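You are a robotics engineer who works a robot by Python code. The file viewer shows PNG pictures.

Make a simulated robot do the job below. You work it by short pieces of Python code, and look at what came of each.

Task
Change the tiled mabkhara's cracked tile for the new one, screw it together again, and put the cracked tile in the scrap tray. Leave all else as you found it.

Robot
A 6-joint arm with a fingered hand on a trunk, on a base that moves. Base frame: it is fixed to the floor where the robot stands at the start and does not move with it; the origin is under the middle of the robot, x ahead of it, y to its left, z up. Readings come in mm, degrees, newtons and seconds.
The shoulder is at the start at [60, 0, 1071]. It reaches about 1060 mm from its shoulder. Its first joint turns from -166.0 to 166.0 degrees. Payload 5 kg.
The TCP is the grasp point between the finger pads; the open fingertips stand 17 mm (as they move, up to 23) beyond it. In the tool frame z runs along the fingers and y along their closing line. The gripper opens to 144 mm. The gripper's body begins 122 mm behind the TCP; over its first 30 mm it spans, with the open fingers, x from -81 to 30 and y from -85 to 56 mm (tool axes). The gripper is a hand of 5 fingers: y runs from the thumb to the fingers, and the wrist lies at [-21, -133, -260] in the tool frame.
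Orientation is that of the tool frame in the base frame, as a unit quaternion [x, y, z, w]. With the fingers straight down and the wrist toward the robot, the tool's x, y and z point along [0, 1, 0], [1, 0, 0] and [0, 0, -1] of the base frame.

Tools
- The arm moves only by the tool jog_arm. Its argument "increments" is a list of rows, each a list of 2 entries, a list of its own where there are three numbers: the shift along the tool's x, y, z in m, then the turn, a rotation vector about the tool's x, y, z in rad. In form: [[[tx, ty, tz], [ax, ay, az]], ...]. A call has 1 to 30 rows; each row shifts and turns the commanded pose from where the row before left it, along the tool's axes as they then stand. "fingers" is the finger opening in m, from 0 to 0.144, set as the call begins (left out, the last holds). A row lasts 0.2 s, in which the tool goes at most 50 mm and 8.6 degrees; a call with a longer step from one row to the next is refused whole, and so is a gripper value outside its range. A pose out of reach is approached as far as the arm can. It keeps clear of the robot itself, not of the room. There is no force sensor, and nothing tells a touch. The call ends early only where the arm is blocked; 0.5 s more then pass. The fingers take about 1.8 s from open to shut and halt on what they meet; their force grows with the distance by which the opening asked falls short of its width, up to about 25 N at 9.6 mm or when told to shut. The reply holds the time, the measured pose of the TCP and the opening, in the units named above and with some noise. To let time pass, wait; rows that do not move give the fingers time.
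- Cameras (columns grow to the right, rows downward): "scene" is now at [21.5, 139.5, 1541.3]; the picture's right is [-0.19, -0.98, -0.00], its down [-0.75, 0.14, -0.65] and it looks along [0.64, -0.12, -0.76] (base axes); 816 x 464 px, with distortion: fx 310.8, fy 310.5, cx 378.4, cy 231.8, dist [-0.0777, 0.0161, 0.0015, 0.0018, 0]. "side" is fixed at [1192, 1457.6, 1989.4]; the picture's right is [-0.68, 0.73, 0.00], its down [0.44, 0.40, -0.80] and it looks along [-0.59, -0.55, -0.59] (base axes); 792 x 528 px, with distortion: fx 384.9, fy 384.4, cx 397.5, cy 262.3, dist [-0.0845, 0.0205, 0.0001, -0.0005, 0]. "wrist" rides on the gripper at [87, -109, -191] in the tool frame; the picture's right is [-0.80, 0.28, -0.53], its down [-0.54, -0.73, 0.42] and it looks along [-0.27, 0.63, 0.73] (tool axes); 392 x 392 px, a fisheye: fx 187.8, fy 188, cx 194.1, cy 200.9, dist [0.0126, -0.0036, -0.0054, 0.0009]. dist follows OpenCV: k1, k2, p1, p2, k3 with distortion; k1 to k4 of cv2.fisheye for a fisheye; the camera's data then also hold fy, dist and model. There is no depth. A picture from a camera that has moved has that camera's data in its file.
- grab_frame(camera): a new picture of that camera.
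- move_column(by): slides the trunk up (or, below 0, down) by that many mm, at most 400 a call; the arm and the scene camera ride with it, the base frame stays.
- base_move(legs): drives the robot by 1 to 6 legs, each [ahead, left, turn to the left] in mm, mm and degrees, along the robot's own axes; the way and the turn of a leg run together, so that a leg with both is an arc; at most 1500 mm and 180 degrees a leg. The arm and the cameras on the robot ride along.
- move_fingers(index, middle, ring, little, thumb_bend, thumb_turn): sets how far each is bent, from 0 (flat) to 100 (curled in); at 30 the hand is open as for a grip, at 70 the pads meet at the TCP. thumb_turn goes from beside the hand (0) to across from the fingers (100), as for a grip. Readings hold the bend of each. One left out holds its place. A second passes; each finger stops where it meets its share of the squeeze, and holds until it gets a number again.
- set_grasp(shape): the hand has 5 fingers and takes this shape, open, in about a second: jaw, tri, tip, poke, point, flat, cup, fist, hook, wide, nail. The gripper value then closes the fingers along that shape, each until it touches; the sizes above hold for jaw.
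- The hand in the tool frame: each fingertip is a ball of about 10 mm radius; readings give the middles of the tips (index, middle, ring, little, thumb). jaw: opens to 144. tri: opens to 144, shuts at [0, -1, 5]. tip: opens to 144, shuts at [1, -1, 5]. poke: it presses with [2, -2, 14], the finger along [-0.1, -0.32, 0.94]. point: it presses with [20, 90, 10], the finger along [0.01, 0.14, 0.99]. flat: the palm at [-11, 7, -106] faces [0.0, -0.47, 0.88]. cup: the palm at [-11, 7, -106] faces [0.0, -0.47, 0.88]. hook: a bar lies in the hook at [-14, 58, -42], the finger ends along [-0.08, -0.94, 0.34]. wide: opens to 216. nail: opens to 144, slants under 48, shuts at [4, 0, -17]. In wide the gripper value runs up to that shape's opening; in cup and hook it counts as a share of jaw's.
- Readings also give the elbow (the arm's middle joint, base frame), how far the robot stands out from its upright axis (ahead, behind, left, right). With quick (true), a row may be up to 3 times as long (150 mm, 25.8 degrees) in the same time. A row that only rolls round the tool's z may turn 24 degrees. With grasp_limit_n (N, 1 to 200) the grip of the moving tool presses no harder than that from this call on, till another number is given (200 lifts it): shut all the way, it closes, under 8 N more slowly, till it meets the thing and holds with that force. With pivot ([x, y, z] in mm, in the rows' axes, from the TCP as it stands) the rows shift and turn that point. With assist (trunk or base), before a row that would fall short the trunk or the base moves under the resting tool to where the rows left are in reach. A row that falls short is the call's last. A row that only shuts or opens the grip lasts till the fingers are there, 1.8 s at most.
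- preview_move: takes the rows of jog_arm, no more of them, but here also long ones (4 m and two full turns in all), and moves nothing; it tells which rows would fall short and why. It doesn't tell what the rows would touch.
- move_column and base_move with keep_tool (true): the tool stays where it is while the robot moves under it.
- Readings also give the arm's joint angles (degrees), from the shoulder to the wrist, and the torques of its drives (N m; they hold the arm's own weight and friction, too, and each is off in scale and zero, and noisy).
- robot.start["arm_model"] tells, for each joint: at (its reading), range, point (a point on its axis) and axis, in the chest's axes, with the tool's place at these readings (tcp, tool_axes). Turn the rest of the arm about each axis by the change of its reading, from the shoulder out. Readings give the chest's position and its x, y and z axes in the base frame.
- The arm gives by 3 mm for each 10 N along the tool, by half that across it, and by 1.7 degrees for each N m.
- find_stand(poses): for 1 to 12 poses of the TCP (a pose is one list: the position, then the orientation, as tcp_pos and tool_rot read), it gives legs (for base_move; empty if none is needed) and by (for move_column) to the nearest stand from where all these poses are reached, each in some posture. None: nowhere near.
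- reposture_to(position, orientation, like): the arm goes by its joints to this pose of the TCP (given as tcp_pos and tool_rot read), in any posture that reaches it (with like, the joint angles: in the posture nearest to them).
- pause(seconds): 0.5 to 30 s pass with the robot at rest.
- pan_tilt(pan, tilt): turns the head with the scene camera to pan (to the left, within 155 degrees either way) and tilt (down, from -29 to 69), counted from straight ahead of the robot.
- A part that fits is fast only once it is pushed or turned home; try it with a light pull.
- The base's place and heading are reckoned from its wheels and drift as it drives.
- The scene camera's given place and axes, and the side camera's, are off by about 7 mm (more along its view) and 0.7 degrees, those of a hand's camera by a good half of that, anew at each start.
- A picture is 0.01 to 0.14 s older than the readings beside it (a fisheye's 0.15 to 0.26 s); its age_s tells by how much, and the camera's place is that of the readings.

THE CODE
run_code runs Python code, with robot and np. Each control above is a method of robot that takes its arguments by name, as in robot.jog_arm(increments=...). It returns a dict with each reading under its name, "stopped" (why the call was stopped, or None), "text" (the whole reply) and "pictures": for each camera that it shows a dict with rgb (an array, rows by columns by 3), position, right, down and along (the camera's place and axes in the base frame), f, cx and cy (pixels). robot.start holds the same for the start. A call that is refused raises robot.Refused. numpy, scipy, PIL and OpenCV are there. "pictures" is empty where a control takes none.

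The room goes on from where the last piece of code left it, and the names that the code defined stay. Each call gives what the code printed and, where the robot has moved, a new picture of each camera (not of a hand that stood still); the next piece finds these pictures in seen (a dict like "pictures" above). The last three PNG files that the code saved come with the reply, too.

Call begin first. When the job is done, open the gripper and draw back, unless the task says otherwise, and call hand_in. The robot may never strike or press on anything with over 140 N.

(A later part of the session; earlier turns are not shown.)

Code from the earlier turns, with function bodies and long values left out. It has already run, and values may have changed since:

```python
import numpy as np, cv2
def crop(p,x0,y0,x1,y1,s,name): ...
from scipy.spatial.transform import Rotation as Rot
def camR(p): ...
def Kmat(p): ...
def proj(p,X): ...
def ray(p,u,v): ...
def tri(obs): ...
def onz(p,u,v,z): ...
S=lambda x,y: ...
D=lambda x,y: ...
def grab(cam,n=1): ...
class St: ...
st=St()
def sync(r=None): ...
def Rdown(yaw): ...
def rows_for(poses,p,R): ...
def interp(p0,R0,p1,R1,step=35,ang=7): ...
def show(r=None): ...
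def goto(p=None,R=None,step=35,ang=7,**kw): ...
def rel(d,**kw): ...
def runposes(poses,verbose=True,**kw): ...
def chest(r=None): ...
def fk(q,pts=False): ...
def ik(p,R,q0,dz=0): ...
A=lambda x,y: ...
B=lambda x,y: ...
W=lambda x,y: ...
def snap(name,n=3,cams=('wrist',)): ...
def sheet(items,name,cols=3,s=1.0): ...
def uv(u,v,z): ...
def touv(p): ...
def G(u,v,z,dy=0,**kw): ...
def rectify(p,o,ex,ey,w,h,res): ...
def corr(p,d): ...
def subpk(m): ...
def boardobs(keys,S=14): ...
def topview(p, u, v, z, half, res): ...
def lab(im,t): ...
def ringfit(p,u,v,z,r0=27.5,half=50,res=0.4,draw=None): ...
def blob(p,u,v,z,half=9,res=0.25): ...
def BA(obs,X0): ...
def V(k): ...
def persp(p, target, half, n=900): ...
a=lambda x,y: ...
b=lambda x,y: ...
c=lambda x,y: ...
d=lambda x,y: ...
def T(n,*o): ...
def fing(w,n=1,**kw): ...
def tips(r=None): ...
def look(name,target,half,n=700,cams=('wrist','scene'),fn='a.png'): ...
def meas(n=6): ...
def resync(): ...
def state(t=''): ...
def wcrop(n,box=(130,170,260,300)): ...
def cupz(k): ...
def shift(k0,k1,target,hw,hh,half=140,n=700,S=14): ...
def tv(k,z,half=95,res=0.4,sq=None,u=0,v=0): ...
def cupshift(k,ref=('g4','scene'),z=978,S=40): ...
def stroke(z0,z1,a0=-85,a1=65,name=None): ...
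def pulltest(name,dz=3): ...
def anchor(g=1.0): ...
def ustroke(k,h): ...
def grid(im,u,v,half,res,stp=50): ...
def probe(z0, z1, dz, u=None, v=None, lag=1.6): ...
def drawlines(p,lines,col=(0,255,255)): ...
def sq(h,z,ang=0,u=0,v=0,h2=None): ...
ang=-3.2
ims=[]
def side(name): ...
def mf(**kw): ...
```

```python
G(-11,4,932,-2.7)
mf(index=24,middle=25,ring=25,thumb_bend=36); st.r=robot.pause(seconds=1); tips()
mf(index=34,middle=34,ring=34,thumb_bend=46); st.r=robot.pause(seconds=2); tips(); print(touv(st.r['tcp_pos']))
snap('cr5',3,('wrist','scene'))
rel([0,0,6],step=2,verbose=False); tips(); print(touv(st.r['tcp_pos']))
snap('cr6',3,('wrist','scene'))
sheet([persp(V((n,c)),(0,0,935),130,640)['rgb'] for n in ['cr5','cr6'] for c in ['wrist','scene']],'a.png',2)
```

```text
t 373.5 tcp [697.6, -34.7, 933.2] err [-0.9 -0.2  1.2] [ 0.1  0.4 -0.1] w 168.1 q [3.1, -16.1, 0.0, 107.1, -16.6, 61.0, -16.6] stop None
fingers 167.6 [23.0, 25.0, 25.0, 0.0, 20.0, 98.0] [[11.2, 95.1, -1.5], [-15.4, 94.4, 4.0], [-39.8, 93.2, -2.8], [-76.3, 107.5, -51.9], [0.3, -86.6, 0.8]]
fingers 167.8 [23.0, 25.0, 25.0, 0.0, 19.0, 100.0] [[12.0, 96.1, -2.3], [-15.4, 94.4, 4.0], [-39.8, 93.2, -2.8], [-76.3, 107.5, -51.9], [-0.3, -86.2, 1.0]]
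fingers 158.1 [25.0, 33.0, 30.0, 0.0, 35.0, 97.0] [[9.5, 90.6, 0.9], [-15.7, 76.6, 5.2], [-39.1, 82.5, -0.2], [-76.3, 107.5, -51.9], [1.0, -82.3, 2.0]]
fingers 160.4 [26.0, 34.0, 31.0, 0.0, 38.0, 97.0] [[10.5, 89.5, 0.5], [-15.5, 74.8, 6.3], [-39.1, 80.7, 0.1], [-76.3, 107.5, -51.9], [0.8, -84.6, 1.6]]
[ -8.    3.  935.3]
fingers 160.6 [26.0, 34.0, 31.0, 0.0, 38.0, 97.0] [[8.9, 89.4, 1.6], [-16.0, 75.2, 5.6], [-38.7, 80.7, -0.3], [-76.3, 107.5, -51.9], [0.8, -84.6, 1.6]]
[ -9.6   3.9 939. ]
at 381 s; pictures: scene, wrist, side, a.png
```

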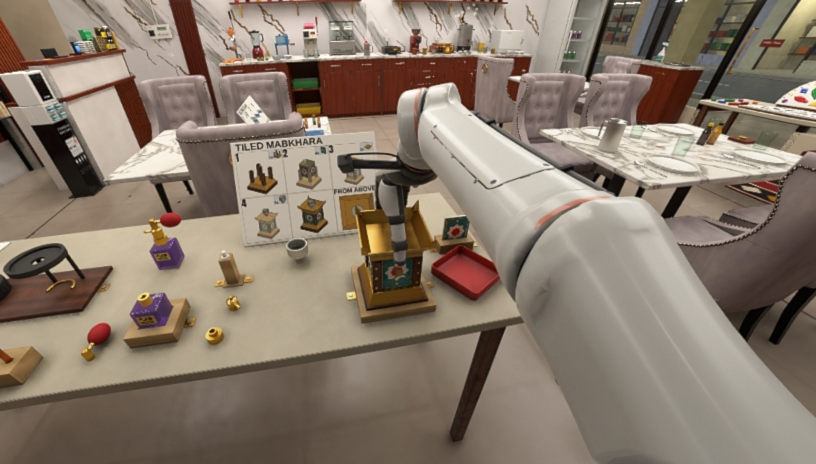

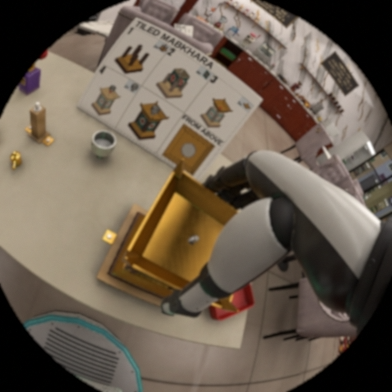

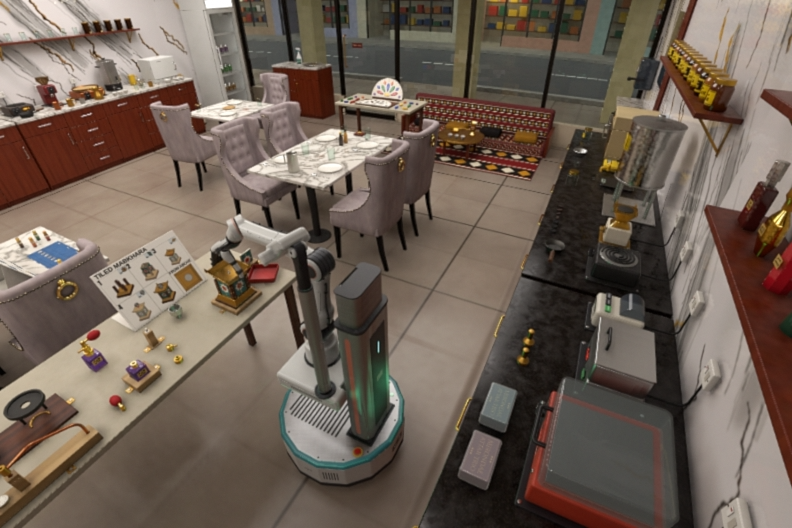

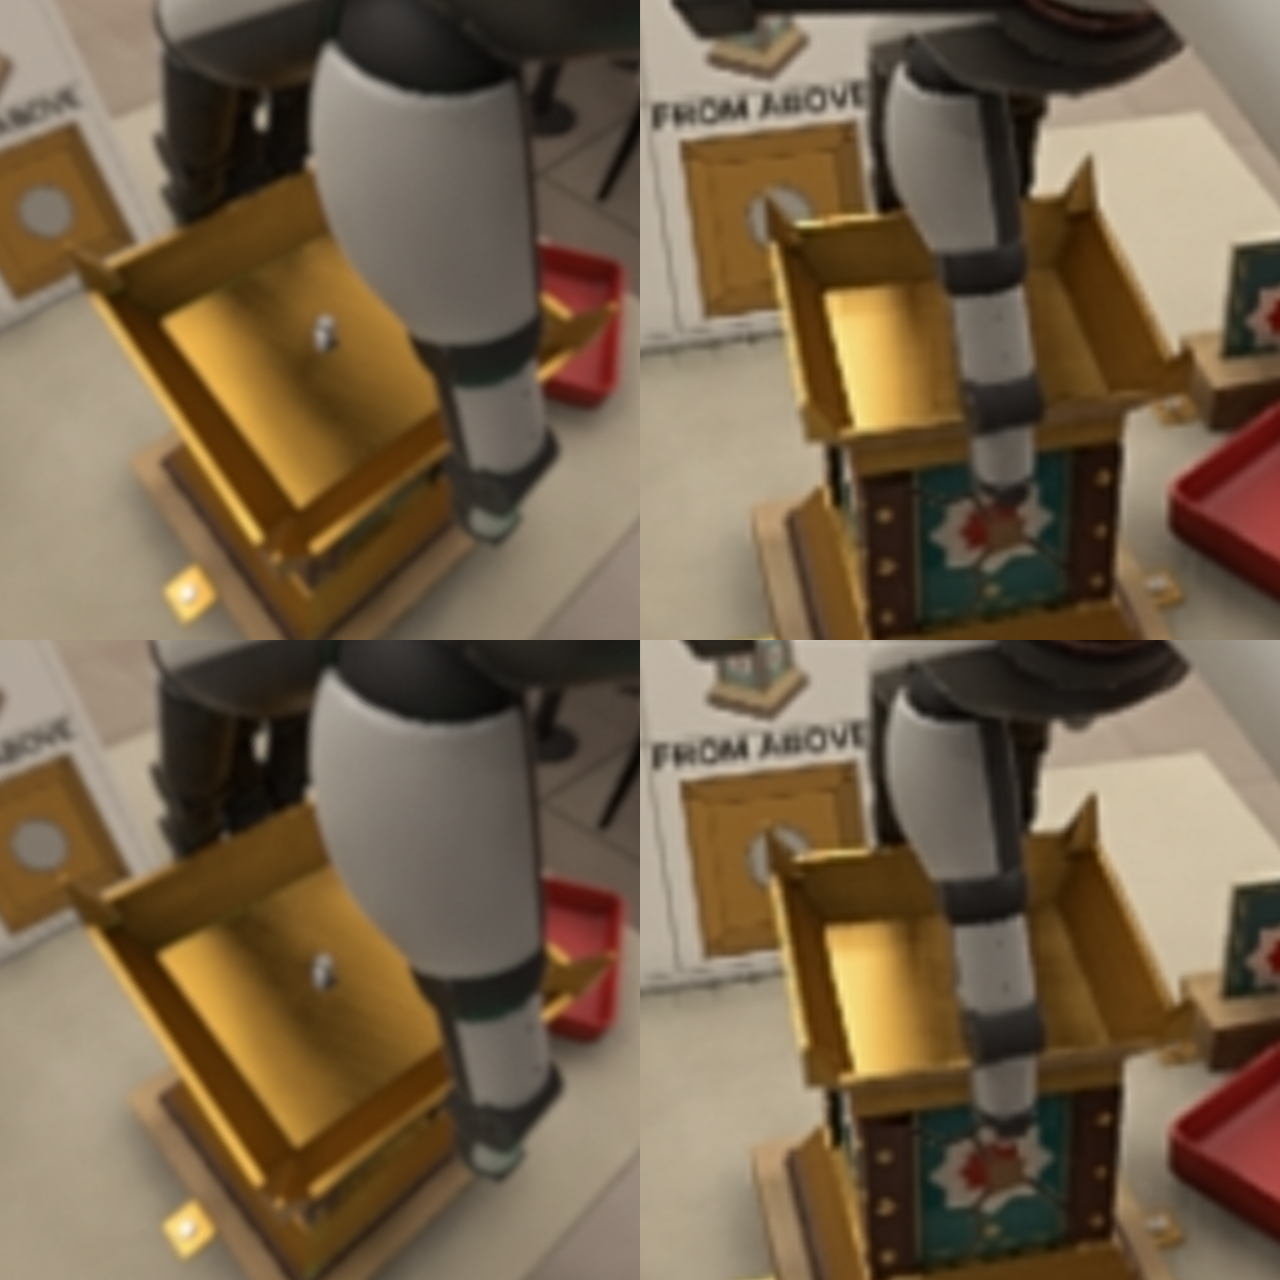

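```python
rel([0,0,-6],step=2,verbose=False); print(touv(st.r['tcp_pos'])); tips()
mf(index=26,middle=28,ring=27); st.r=robot.pause(seconds=1); tips(); print(touv(st.r['tcp_pos']))
r=mf(thumb_bend=40); print(r['text'])
for i in range(3): st.r=robot.pause(seconds=1); tips()
print(touv(st.r['tcp_pos']))
snap('cr7',3,('wrist','scene'))
sheet([persp(V((n,c)),(0,0,935),130,640)['rgb'] for n in ['cr7'] for c in ['wrist','scene']],'a.png',2)
```

```text
[ -7.7   3.2 934.7]
fingers 161.6 [26.0, 33.0, 30.0, 0.0, 37.0, 97.0] [[9.9, 90.9, 1.6], [-18.4, 75.7, 5.7], [-39.0, 82.9, -0.1], [-76.3, 107.5, -51.9], [0.8, -84.6, 1.6]]
fingers 161.7 [25.0, 28.0, 27.0, 0.0, 11.0, 97.0] [[9.9, 90.9, 1.6], [-18.4, 86.2, 5.8], [-39.3, 88.8, -3.2], [-76.3, 107.5, -51.9], [1.5, -84.3, 1.1]]
fingers 163.7 [24.0, 28.0, 27.0, 0.0, 11.0, 97.0] [[10.3, 93.5, 1.0], [-18.4, 86.2, 5.8], [-39.9, 89.6, -1.3], [-76.3, 107.5, -51.9], [1.5, -84.3, 1.1]]
[ -8.9   3.7 933.2]
fingers 165.7 [24.0, 28.0, 27.0, 0.0, 13.0, 97.0] [[10.3, 93.5, 1.0], [-18.4, 86.2, 5.8], [-40.0, 88.9, -2.6], [-76.3, 107.5, -51.9], [0.2, -86.8, 1.1]]
time_s: 385.6
tcp_pos: [698.5, -36.4, 932.8]
tool_rot: [0.994, 0.106, 0.002, 0.001]
width: 165.7
shape: fingers
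bend: [24.0, 28.0, 27.0, 0.0, 13.0, 97.0]
fingertips: [[10.3, 93.5, 1.0], [-18.4, 86.2, 5.8], [-40.0, 88.9, -2.6], [-76.3, 107.5, -51.9], [0.2, -86.8, 1.1]]
joint angles: [3.5, -16.1, 0.0, 107.2, -15.6, 60.5, -17.1]
joint torques: [-0.51, -13.44, -0.59, -15.46, 0.18, -1.26, -0.02]
elbow: [564.9, 493.0, 1162.2]
trunk travel left (down, up): [-220.0, 370.0]
robot x, y, heading: [559.8, 492.0, -75.2]
stands out: [664.0, 319.0, 319.0, 319.0]
chest position: [563.0, 491.7, 810.8]
chest axes: [[0.2585, -0.966, -0.0006], [0.966, 0.2585, -0.0004], [0.0005, -0.0004, 1.0]]
head pan, tilt: [-12.0, 34.9]
fingers 167.2 [24.0, 28.0, 27.0, 0.0, 14.0, 97.0] [[9.3, 94.3, 0.4], [-18.4, 86.2, 5.8], [-38.4, 88.3, -2.5], [-76.3, 107.5, -51.9], [0.9, -88.2, -0.4]]
fingers 165.8 [24.0, 28.0, 27.0, 0.0, 12.0, 97.0] [[9.3, 94.3, 0.4], [-18.4, 86.2, 5.8], [-39.5, 88.7, -2.2], [-76.3, 107.5, -51.9], [0.9, -87.0, -0.6]]
fingers 167.2 [24.0, 28.0, 27.0, 0.0, 14.0, 97.0] [[9.3, 94.3, 0.4], [-18.4, 86.2, 5.8], [-39.5, 88.7, -2.2], [-76.3, 107.5, -51.9], [-0.7, -87.4, 0.1]]
[ -9.3   3.5 932.7]
at 389 s; pictures: scene, wrist, side, a.png
```

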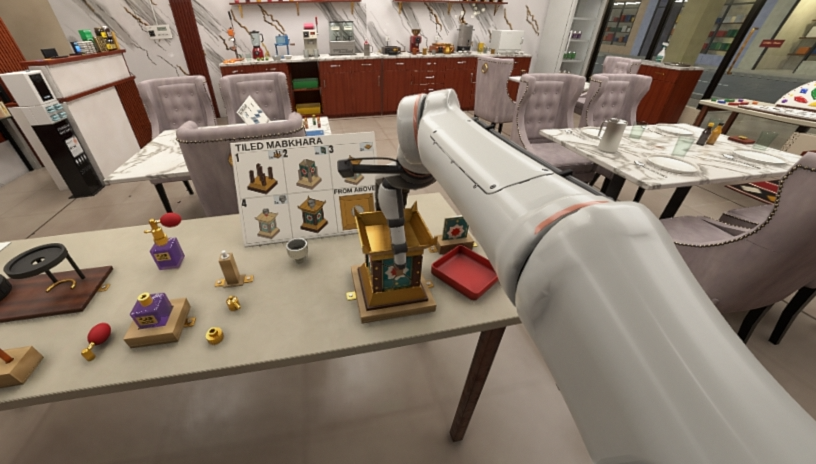

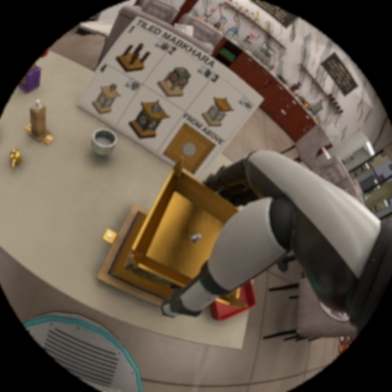

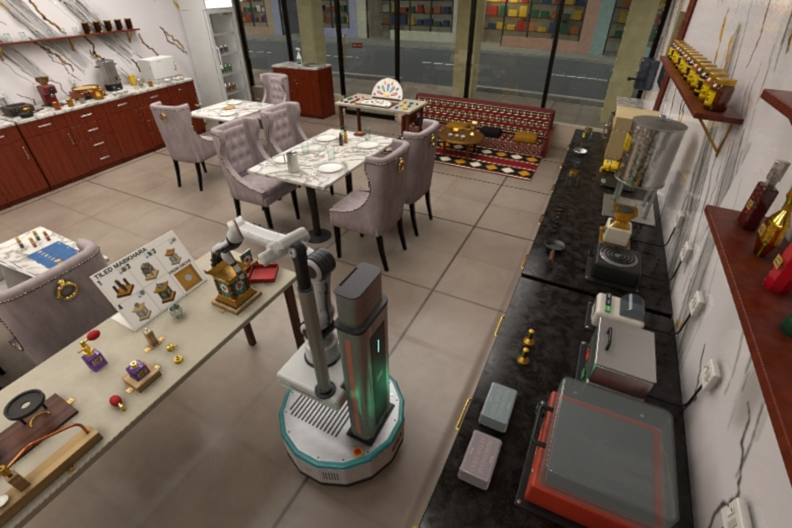

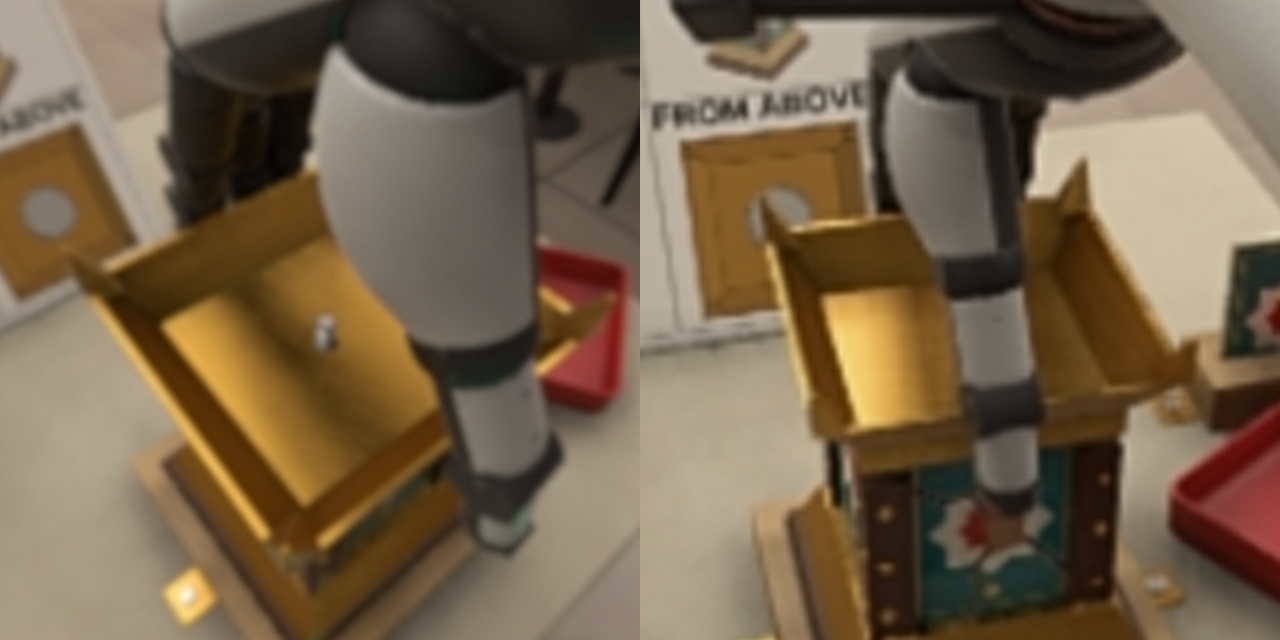

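```python
mf(index=19,middle=19,ring=19); st.r=robot.pause(seconds=2); tips(); anchor()
G(-11,4,1020,-2.7,step=15)
st.r=robot.set_grasp(shape='jaw'); fing(120,2,grasp_limit_n=200); tips()
for rep in range(2):
    mf(index=19,middle=19,ring=19,little=0,thumb_bend=36); st.r=robot.pause(seconds=1.5); tips()
    mf(index=32,middle=32,ring=32,thumb_bend=48); st.r=robot.pause(seconds=1); tips()
mf(index=19,middle=19,ring=19,little=0,thumb_bend=36); st.r=robot.pause(seconds=1.5); tips()
snap('cr8',3,('wrist','scene'))
sheet([drawlines(persp(V(k),(0,0,900),130,800),[sq(70.5,943,ang),sq(71,964,ang),sq(48.5,921,ang),sq(52,901),sq(52,817),sq(83.5,781)]) for k in [('cr8','wrist'),('cr8','scene')]],'a.png',2)
```

```text
fingers 177.7 [19.0, 19.0, 19.0, 0.0, 13.0, 100.0] [[11.1, 103.9, -6.0], [-15.9, 109.7, 0.0], [-40.8, 104.8, -8.1], [-76.3, 107.5, -51.9], [2.4, -88.5, -0.1]]
fingers 177.9 [18.0, 19.0, 19.0, 0.0, 13.0, 100.0] [[10.8, 104.1, -5.9], [-15.9, 109.7, 0.0], [-40.8, 104.8, -8.1], [-76.3, 107.5, -51.9], [6.2, -88.2, -0.4]]
t 394.1 tcp [697.3, -35.1, 1020.1] err [-1.2 -0.6  0.1] [-0.1 -0.2  0.2] w 178.2 q [3.4, -13.7, 0.0, 92.7, -20.7, 75.3, -21.7] stop None
jaw 120.1 [37.0, 36.0, 37.0, 38.0, 37.0, 98.0] [[8.4, 69.2, 6.7], [-15.3, 71.3, 6.1], [-39.5, 70.7, 0.3], [-60.8, 70.6, -20.6], [0.2, -70.2, 4.7]]
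fingers 161.8 [20.0, 21.0, 21.0, 25.0, 33.0, 98.0] [[10.9, 102.7, -5.4], [-15.7, 104.6, 1.1], [-41.6, 101.2, -7.0], [-66.4, 83.9, -29.4], [-0.1, -72.9, 4.0]]
fingers 173.1 [19.0, 19.0, 19.0, 19.0, 13.0, 100.0] [[10.5, 105.5, -6.3], [-16.2, 109.2, 0.3], [-41.2, 104.5, -7.6], [-70.2, 90.9, -35.2], [-0.7, -82.6, 1.4]]
fingers 137.0 [31.0, 32.0, 32.0, 0.0, 34.0, 98.0] [[8.6, 78.4, 5.8], [-14.9, 79.1, 5.1], [-38.3, 78.7, 0.2], [-75.7, 107.7, -52.4], [0.1, -72.9, 4.2]]
fingers 115.4 [31.0, 32.0, 32.0, 0.0, 51.0, 98.0] [[8.6, 78.4, 5.8], [-15.0, 77.8, 6.5], [-38.3, 78.7, 0.2], [-75.7, 107.7, -52.4], [3.7, -51.3, 4.0]]
fingers 162.7 [21.0, 20.0, 19.0, 0.0, 14.0, 100.0] [[10.9, 99.9, -3.8], [-15.7, 108.2, 1.5], [-41.2, 105.0, -8.3], [-75.7, 107.7, -52.4], [-1.5, -77.4, 3.6]]
fingers 168.8 [19.0, 19.0, 19.0, 0.0, 16.0, 100.0] [[10.4, 104.6, -5.7], [-15.9, 109.4, -0.8], [-41.2, 105.0, -8.3], [-75.7, 107.7, -52.4], [-1.7, -78.9, 3.2]]
fingers 136.9 [32.0, 32.0, 32.0, 0.0, 34.0, 98.0] [[9.4, 78.1, 5.9], [-15.5, 78.2, 4.5], [-39.1, 79.1, 0.6], [-75.7, 107.7, -52.4], [-0.3, -73.9, 2.7]]
fingers 114.8 [32.0, 32.0, 32.0, 0.0, 48.0, 98.0] [[8.7, 78.1, 6.7], [-15.5, 78.2, 4.5], [-39.1, 79.1, 0.6], [-75.7, 107.7, -52.4], [3.1, -51.4, 4.8]]
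fingers 162.8 [21.0, 20.0, 19.0, 0.0, 13.0, 100.0] [[11.7, 98.3, -3.9], [-15.8, 108.3, -0.4], [-40.7, 105.6, -8.4], [-75.7, 107.7, -52.4], [-0.9, -77.4, 3.1]]
fingers 168.9 [19.0, 19.0, 19.0, 0.0, 32.0, 100.0] [[10.9, 101.3, -4.8], [-16.1, 110.7, -0.3], [-40.7, 105.6, -8.4], [-75.7, 107.7, -52.4], [-0.9, -81.5, 3.1]]
at 410 s; pictures: scene, wrist, side, a.png
```

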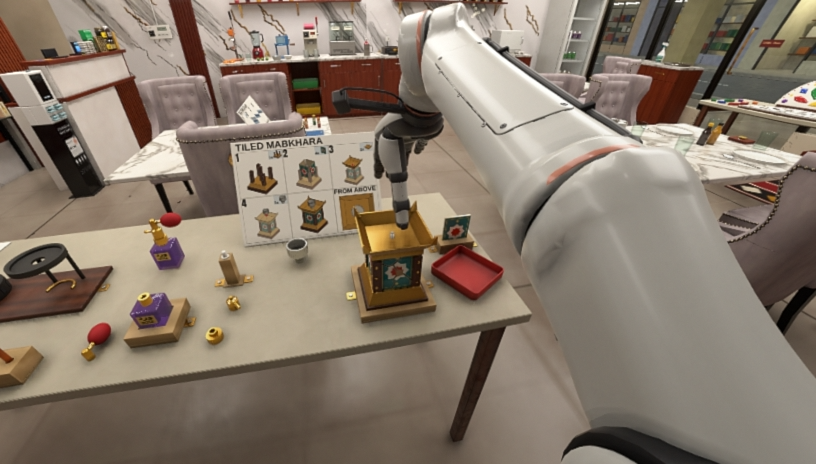

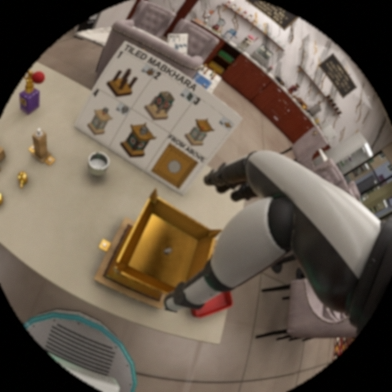

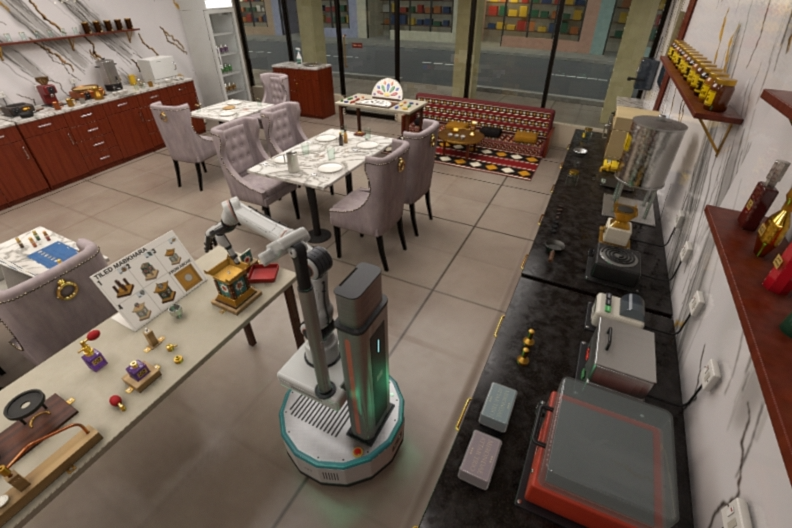

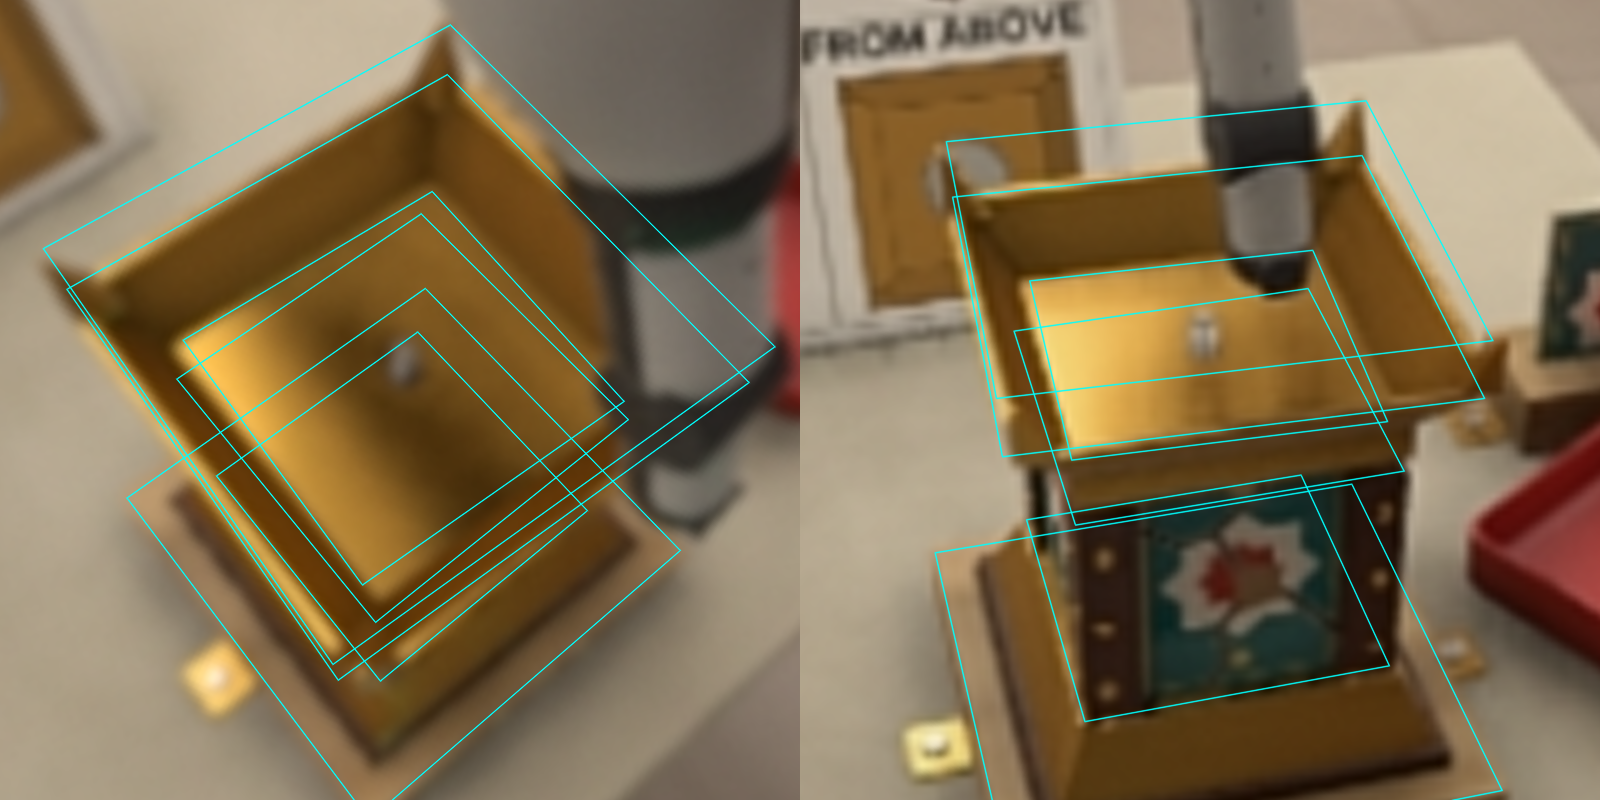

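```python
st.r=robot.set_grasp(shape='wide'); fing(174,2); tips(); anchor(0.6)
G(-8,4,975,-1.5,step=20); anchor(0.5); G(-8,4,931,-1.5,step=8); tips()
for w in [162,152,140,120]:
    fing(w,2,grasp_limit_n=20); tips(); print(touv(st.r['tcp_pos']))
snap('cr9',3,('wrist','scene'))
sheet([persp(V((n,c)),(0,0,935),130,640)['rgb'] for n in ['cr9'] for c in ['wrist','scene']],'a.png',2)
```

```text
wide 173.9 [25.0, 24.0, 23.0, 20.0, 0.0, 100.0] [[7.7, 95.9, -4.9], [-15.7, 96.6, -3.8], [-38.9, 97.4, -8.9], [-59.5, 90.9, -34.2], [-0.7, -97.8, -5.9]]
t 413.6 tcp [699.1, -38.2, 974.6] err [-0.1 -0.8 -0.4] [ 0.2 -0.1  0. ] w 173.8 q [3.8, -14.7, 0.0, 100.1, -17.0, 67.8, -21.0] stop None
t 415.2 tcp [699.2, -36.4, 931.2] err [-0.   1.   0.2] [-0.2 -0.   0. ] w 173.8 q [3.7, -15.9, 0.0, 107.5, -14.7, 60.0, -18.5] stop None
wide 173.8 [25.0, 24.0, 23.0, 20.0, 0.0, 100.0] [[7.7, 95.9, -4.9], [-15.7, 96.6, -3.8], [-38.9, 97.4, -8.9], [-59.5, 90.9, -34.2], [-0.7, -97.8, -5.9]]
wide 161.3 [27.0, 27.0, 26.0, 23.0, 15.0, 97.0] [[9.6, 91.7, -2.0], [-15.5, 91.3, -0.1], [-39.5, 91.0, -4.9], [-60.6, 88.6, -31.9], [0.3, -91.0, -1.9]]
[ -9.    4.2 931.3]
wide 154.3 [29.0, 29.0, 29.0, 30.0, 37.0, 97.0] [[8.7, 87.3, 1.4], [-15.7, 85.9, 3.1], [-39.0, 84.8, -0.5], [-60.7, 79.7, -26.8], [-0.1, -77.3, 2.7]]
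[ -7.1   5.1 931.1]
wide 153.6 [28.0, 29.0, 29.0, 31.0, 37.0, 97.0] [[9.3, 87.6, 0.9], [-16.2, 85.9, 3.5], [-39.0, 84.8, -0.5], [-61.2, 79.6, -25.9], [-0.1, -82.0, 2.0]]
[ -7.2   5.1 931.2]
wide 135.6 [29.0, 34.0, 30.0, 36.0, 33.0, 97.0] [[8.9, 86.1, 2.1], [-16.5, 75.9, 5.3], [-38.5, 82.6, 0.4], [-59.1, 72.9, -23.1], [-0.6, -80.2, 4.1]]
[ -5.7   4.6 932.6]
at 421 s; pictures: scene, wrist, side, a.png
```

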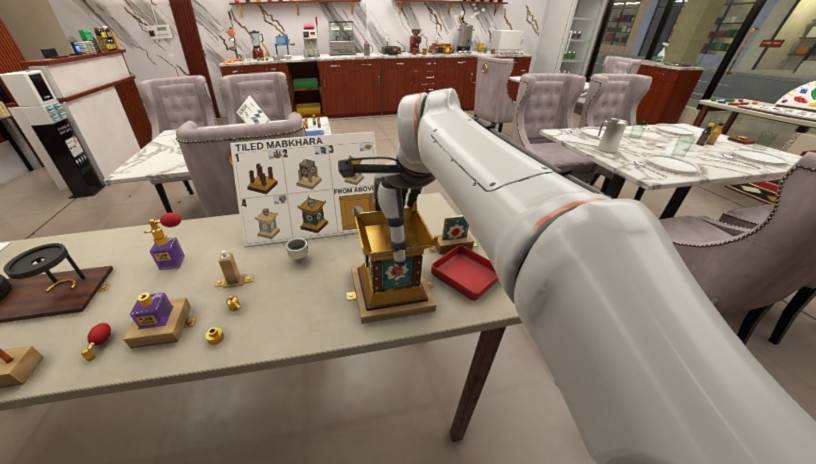

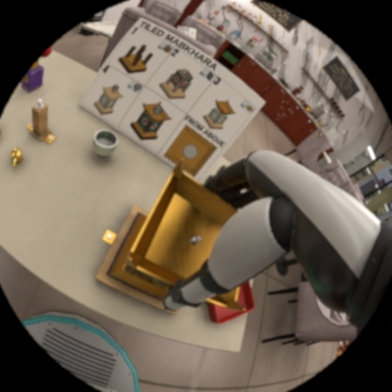

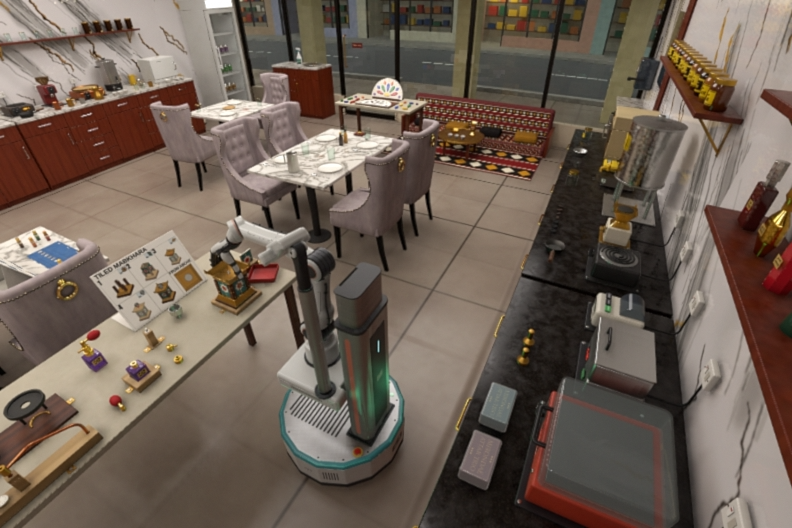

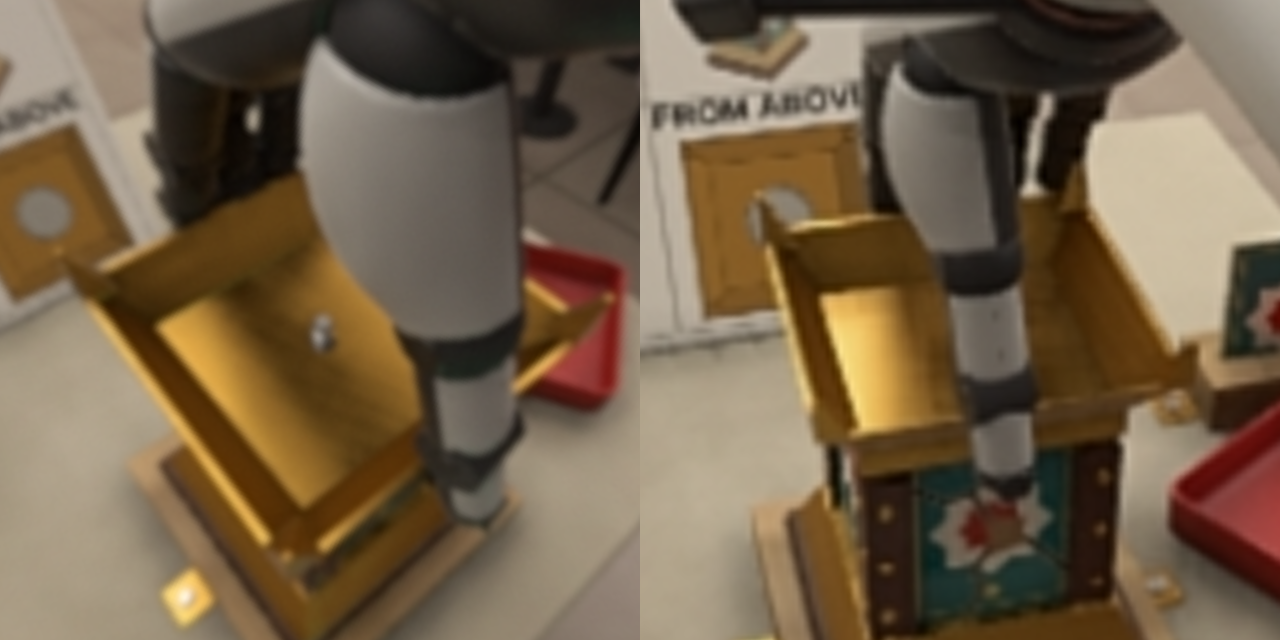

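```python
rel(uv(2,0,0)-uv(0,0,0),verbose=False); tips(); print(touv(st.r['tcp_pos']),st.r['joint torques'])
for i,dz in enumerate([5,5]):
    rel([0,0,dz],step=2,verbose=False); print(touv(st.r['tcp_pos']),st.r['joint torques']); tips(); snap('cl%d'%i,3,('wrist','scene'))
sheet([persp(V((n,c)),(0,0,935),130,640)['rgb'] for n in ['cl0','cl1'] for c in ['wrist','scene']],'a.png',2)
```

```text
wide 136.9 [29.0, 34.0, 30.0, 36.0, 33.0, 97.0] [[9.1, 84.6, 3.1], [-15.3, 75.1, 5.9], [-38.9, 82.4, 0.1], [-59.6, 74.6, -25.0], [-0.6, -80.2, 4.1]]
[ -5.8   4.7 934.6] [-0.01, -11.2, -0.74, -14.74, -0.12, -1.37, -0.05]
[ -6.3   5.1 936.4] [-0.68, -13.3, -0.56, -16.69, 0.56, -1.53, 0.17]
wide 136.8 [30.0, 34.0, 30.0, 34.0, 33.0, 97.0] [[9.1, 84.6, 3.1], [-15.3, 75.1, 5.9], [-39.4, 82.1, 1.1], [-60.9, 73.8, -23.9], [0.8, -80.1, 4.4]]
[ -6.3   3.9 941.5] [-0.36, -12.95, -0.85, -17.33, 0.12, -2.09, 0.03]
wide 136.8 [30.0, 35.0, 31.0, 35.0, 33.0, 97.0] [[9.1, 83.1, 2.8], [-15.8, 74.3, 6.0], [-38.5, 80.9, 1.4], [-59.9, 74.3, -23.1], [0.1, -79.1, 4.6]]
at 424 s; pictures: scene, wrist, side, a.png
```

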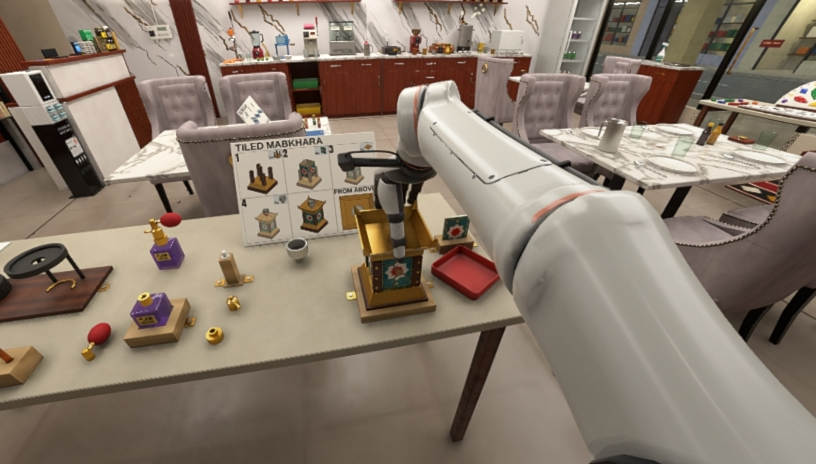

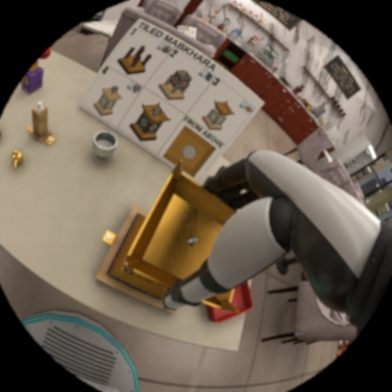

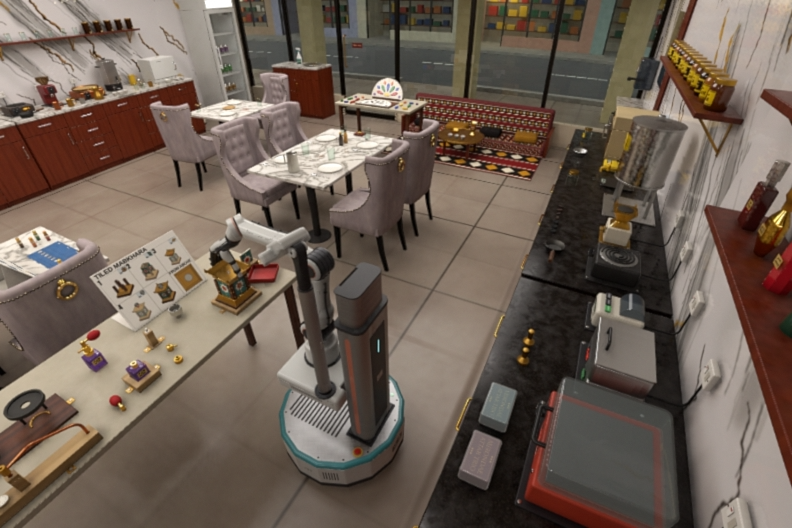

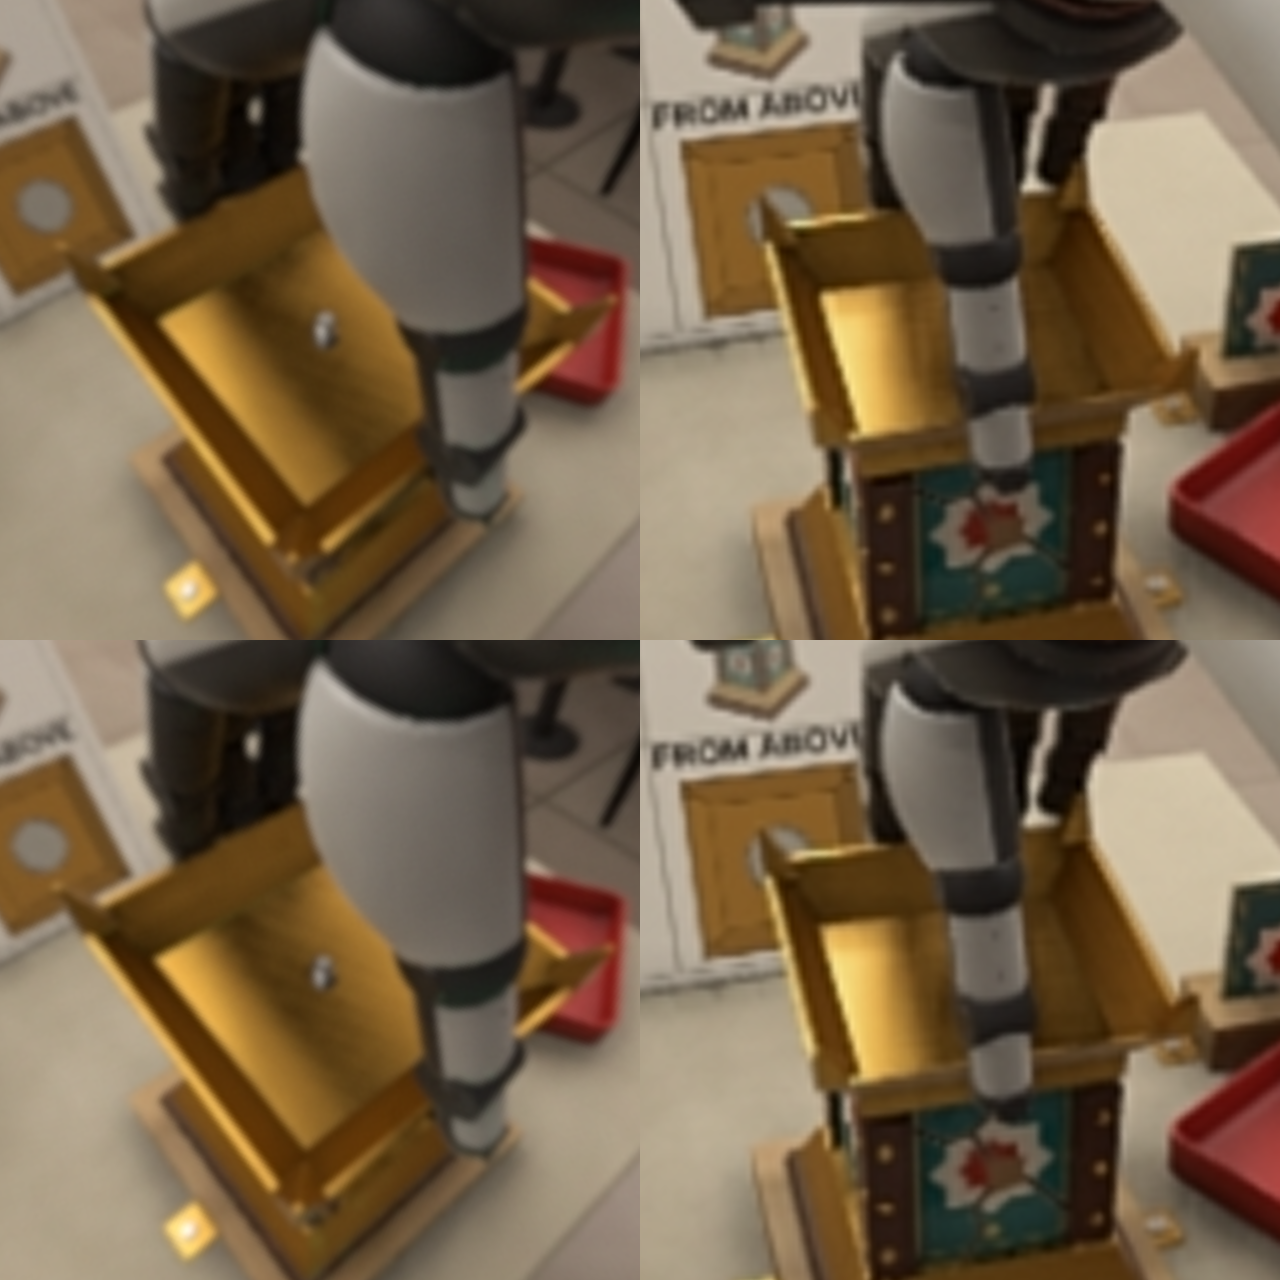

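```python
rel([0,0,-10],step=2,verbose=False); print(touv(st.r['tcp_pos']),st.r['joint torques']); tips()
for w in [145,155,172]:
    fing(w,2,grasp_limit_n=200); tips()
anchor(); print(touv(st.p),st.r['joint torques'])
G(-1,4,931,-1); snap('cr10',3,('wrist','scene')); tq0=st.r['joint torques']; print(tq0)
fing(0,1); tips(); print(touv(st.r['tcp_pos']),st.r['joint torques'])
for i in range(3): st.r=robot.pause(seconds=1); tips(); print(touv(st.r['tcp_pos']),st.r['joint torques'])
snap('cr11',3,('wrist','scene'))
sheet([persp(V((n,c)),(0,0,935),130,640)['rgb'] for n in ['cr10','cr11'] for c in ['wrist','scene']],'a.png',2)
```

```text
[ -5.1   4.5 939.1] [-0.06, -7.91, -0.39, -9.57, -0.53, -0.57, -0.14]
wide 135.7 [30.0, 35.0, 31.0, 33.0, 34.0, 97.0] [[9.1, 83.2, 2.3], [-15.8, 74.3, 6.0], [-38.5, 80.9, 1.4], [-60.7, 75.7, -24.5], [-0.4, -79.3, 3.6]]
wide 139.9 [29.0, 32.0, 30.0, 33.0, 34.0, 97.0] [[8.3, 87.8, -0.3], [-15.8, 77.7, 5.6], [-38.9, 83.1, -0.3], [-60.5, 76.6, -24.8], [1.6, -82.3, 2.6]]
wide 155.4 [28.0, 28.0, 28.0, 27.0, 38.0, 97.0] [[8.8, 88.0, 1.0], [-16.1, 86.7, 3.2], [-39.4, 88.8, -3.3], [-60.8, 85.4, -31.3], [0.4, -89.6, -0.2]]
wide 172.6 [25.0, 25.0, 24.0, 18.0, 0.0, 100.0] [[8.3, 95.9, -3.8], [-15.6, 95.9, -3.5], [-38.7, 95.7, -8.6], [-61.2, 93.0, -35.6], [1.8, -97.3, -6.2]]
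[ -6.8   4.  931.4] [-0.97, -13.82, -0.42, -17.53, 0.31, -2.11, 0.06]
t 429.7 tcp [700.9, -44.3, 930.0] err [-0.1 -0.1 -1. ] [-0.1  0.2 -0. ] w 172.7 q [3.7, -14.4, 0.0, 106.1, -14.5, 59.9, -19.1] stop None
[-1.08, -14.49, -0.42, -18.65, 0.39, -2.25, 0.19]
wide 144.3 [28.0, 35.0, 34.0, 38.0, 37.0, 97.0] [[8.7, 85.2, 2.3], [-16.5, 74.1, 5.0], [-38.5, 75.5, 0.0], [-60.4, 70.5, -21.3], [0.8, -87.7, 0.3]]
[  0.7   3.6 932.6] [-0.28, -13.79, -0.57, -13.61, 0.1, -0.48, -0.14]
wide 140.4 [28.0, 37.0, 34.0, 37.0, 37.0, 98.0] [[8.9, 83.9, 2.5], [-16.5, 68.7, 5.6], [-38.5, 75.5, 0.0], [-60.8, 70.6, -21.4], [1.2, -84.2, 1.6]]
[  0.4   3.6 933.1] [-0.12, -12.95, -0.4, -13.49, 0.15, -0.61, -0.09]
wide 128.7 [29.0, 37.0, 34.0, 37.0, 35.0, 97.0] [[8.0, 83.8, 4.2], [-16.4, 68.6, 6.1], [-38.5, 75.5, 0.0], [-60.8, 70.6, -21.4], [0.6, -83.4, 1.6]]
[ -0.3   3.1 933. ] [-0.18, -12.5, -0.48, -15.43, 0.1, -1.52, 0.05]
wide 128.8 [31.0, 38.0, 34.0, 38.0, 35.0, 97.0] [[8.2, 82.2, 4.0], [-15.6, 67.8, 4.8], [-38.9, 75.1, 0.6], [-60.4, 70.4, -20.9], [0.5, -83.0, 1.8]]
[ -0.1   3.4 932.8] [-0.07, -13.12, -0.81, -14.72, 0.09, -1.68, 0.07]
at 435 s; pictures: scene, wrist, side, a.png
```

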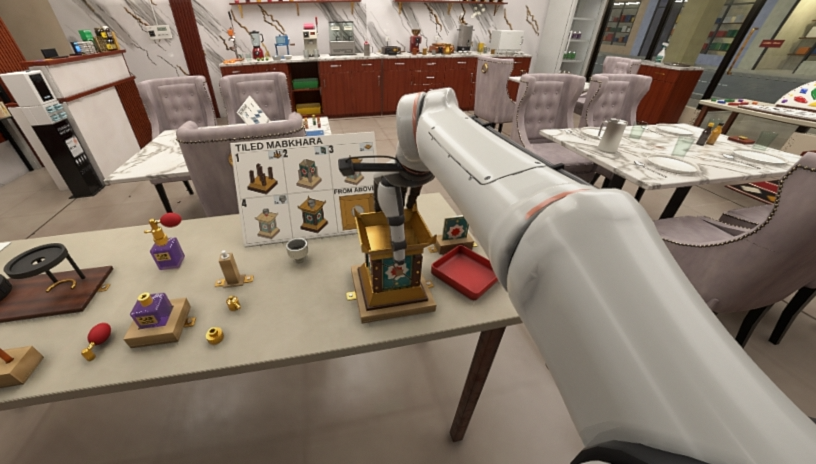

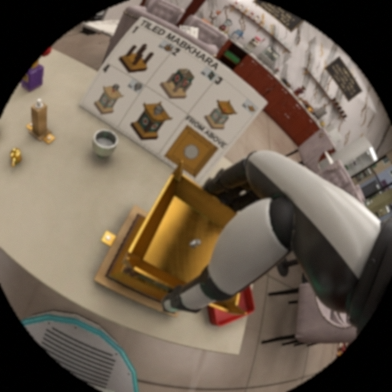

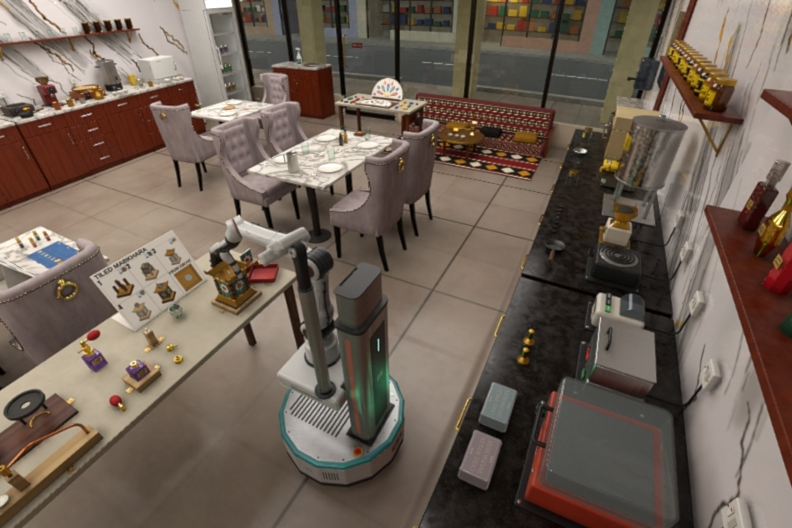

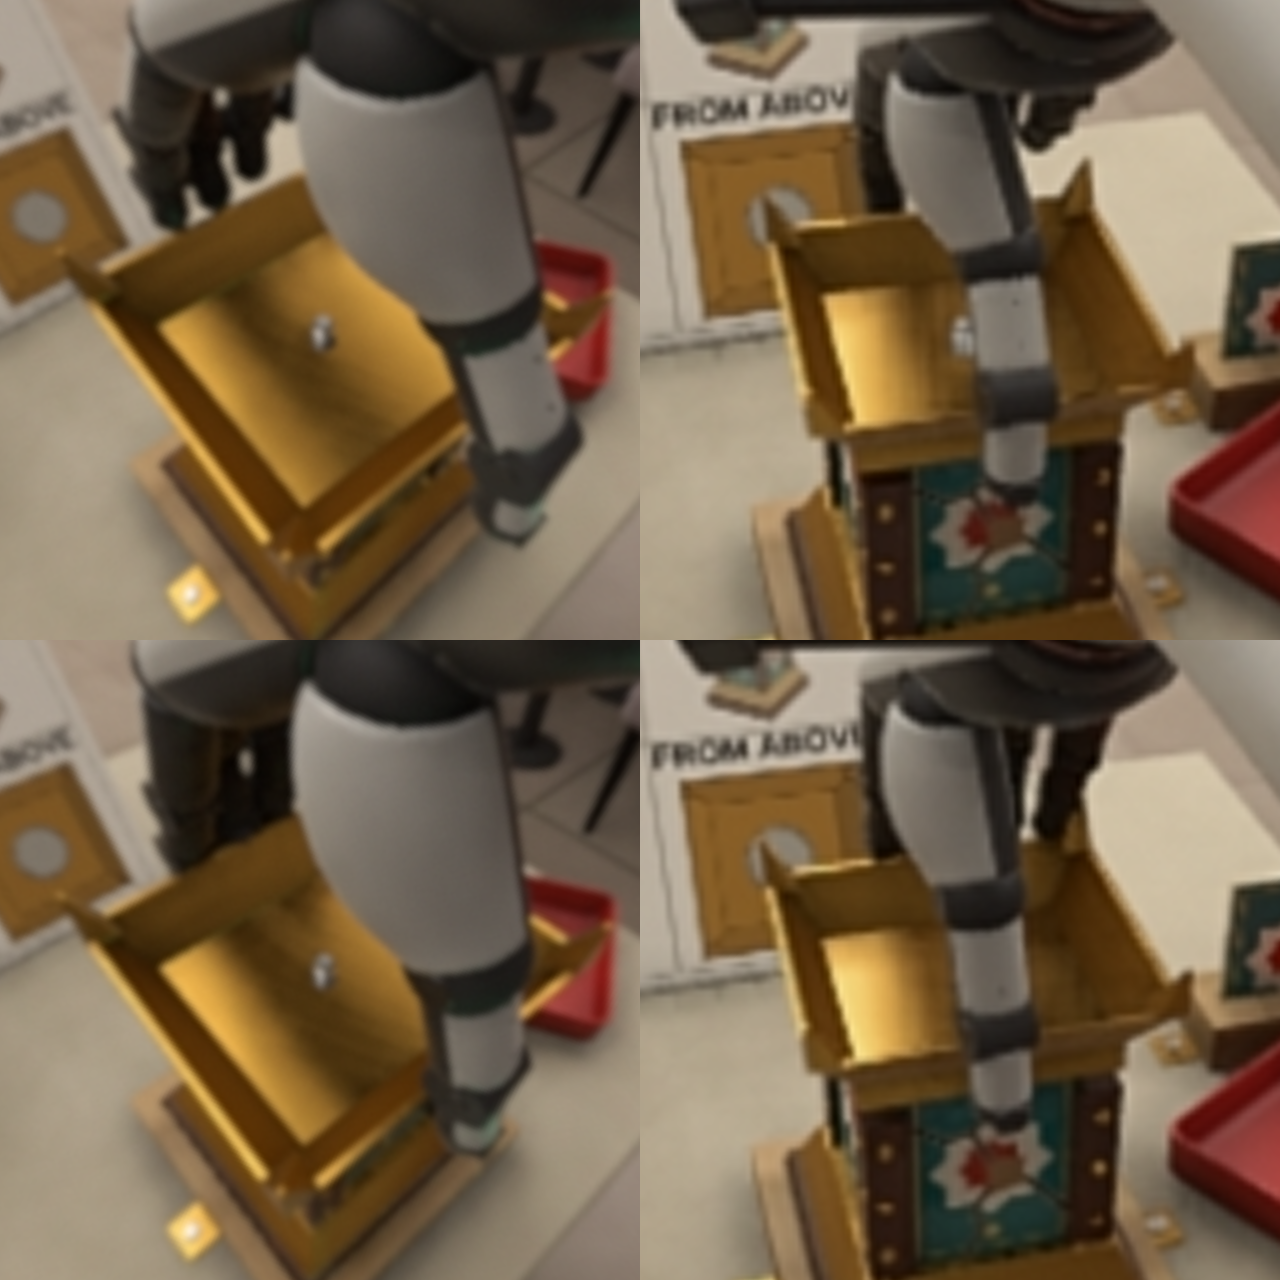

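```python
for i,dz in enumerate([6,6]):
    rel([0,0,dz],step=2,verbose=False); print(touv(st.r['tcp_pos']),st.r['joint torques']); tips(); snap('cl%d'%i,3,('wrist','scene'))
sheet([persp(V((n,c)),(0,0,935),130,640)['rgb'] for n in ['cl0','cl1'] for c in ['wrist','scene']],'a.png',2)
```

```text
[ -0.9   3.9 935.5] [0.64, -16.83, -0.33, -19.27, 0.35, -2.38, 0.13]
wide 128.4 [29.0, 38.0, 34.0, 38.0, 35.0, 97.0] [[8.4, 84.5, 4.1], [-14.9, 67.8, 5.8], [-38.7, 75.0, -0.1], [-59.0, 69.3, -20.9], [1.7, -83.1, 1.8]]
[  0.3   3.9 940.7] [0.56, -15.88, -0.12, -18.54, 0.09, -1.89, -0.03]
wide 128.7 [29.0, 38.0, 34.0, 39.0, 35.0, 97.0] [[8.4, 84.5, 4.1], [-14.9, 67.8, 5.8], [-38.9, 74.6, 1.2], [-58.9, 67.6, -20.9], [-0.1, -82.7, 1.9]]
at 438 s; pictures: scene, wrist, side, a.png
```

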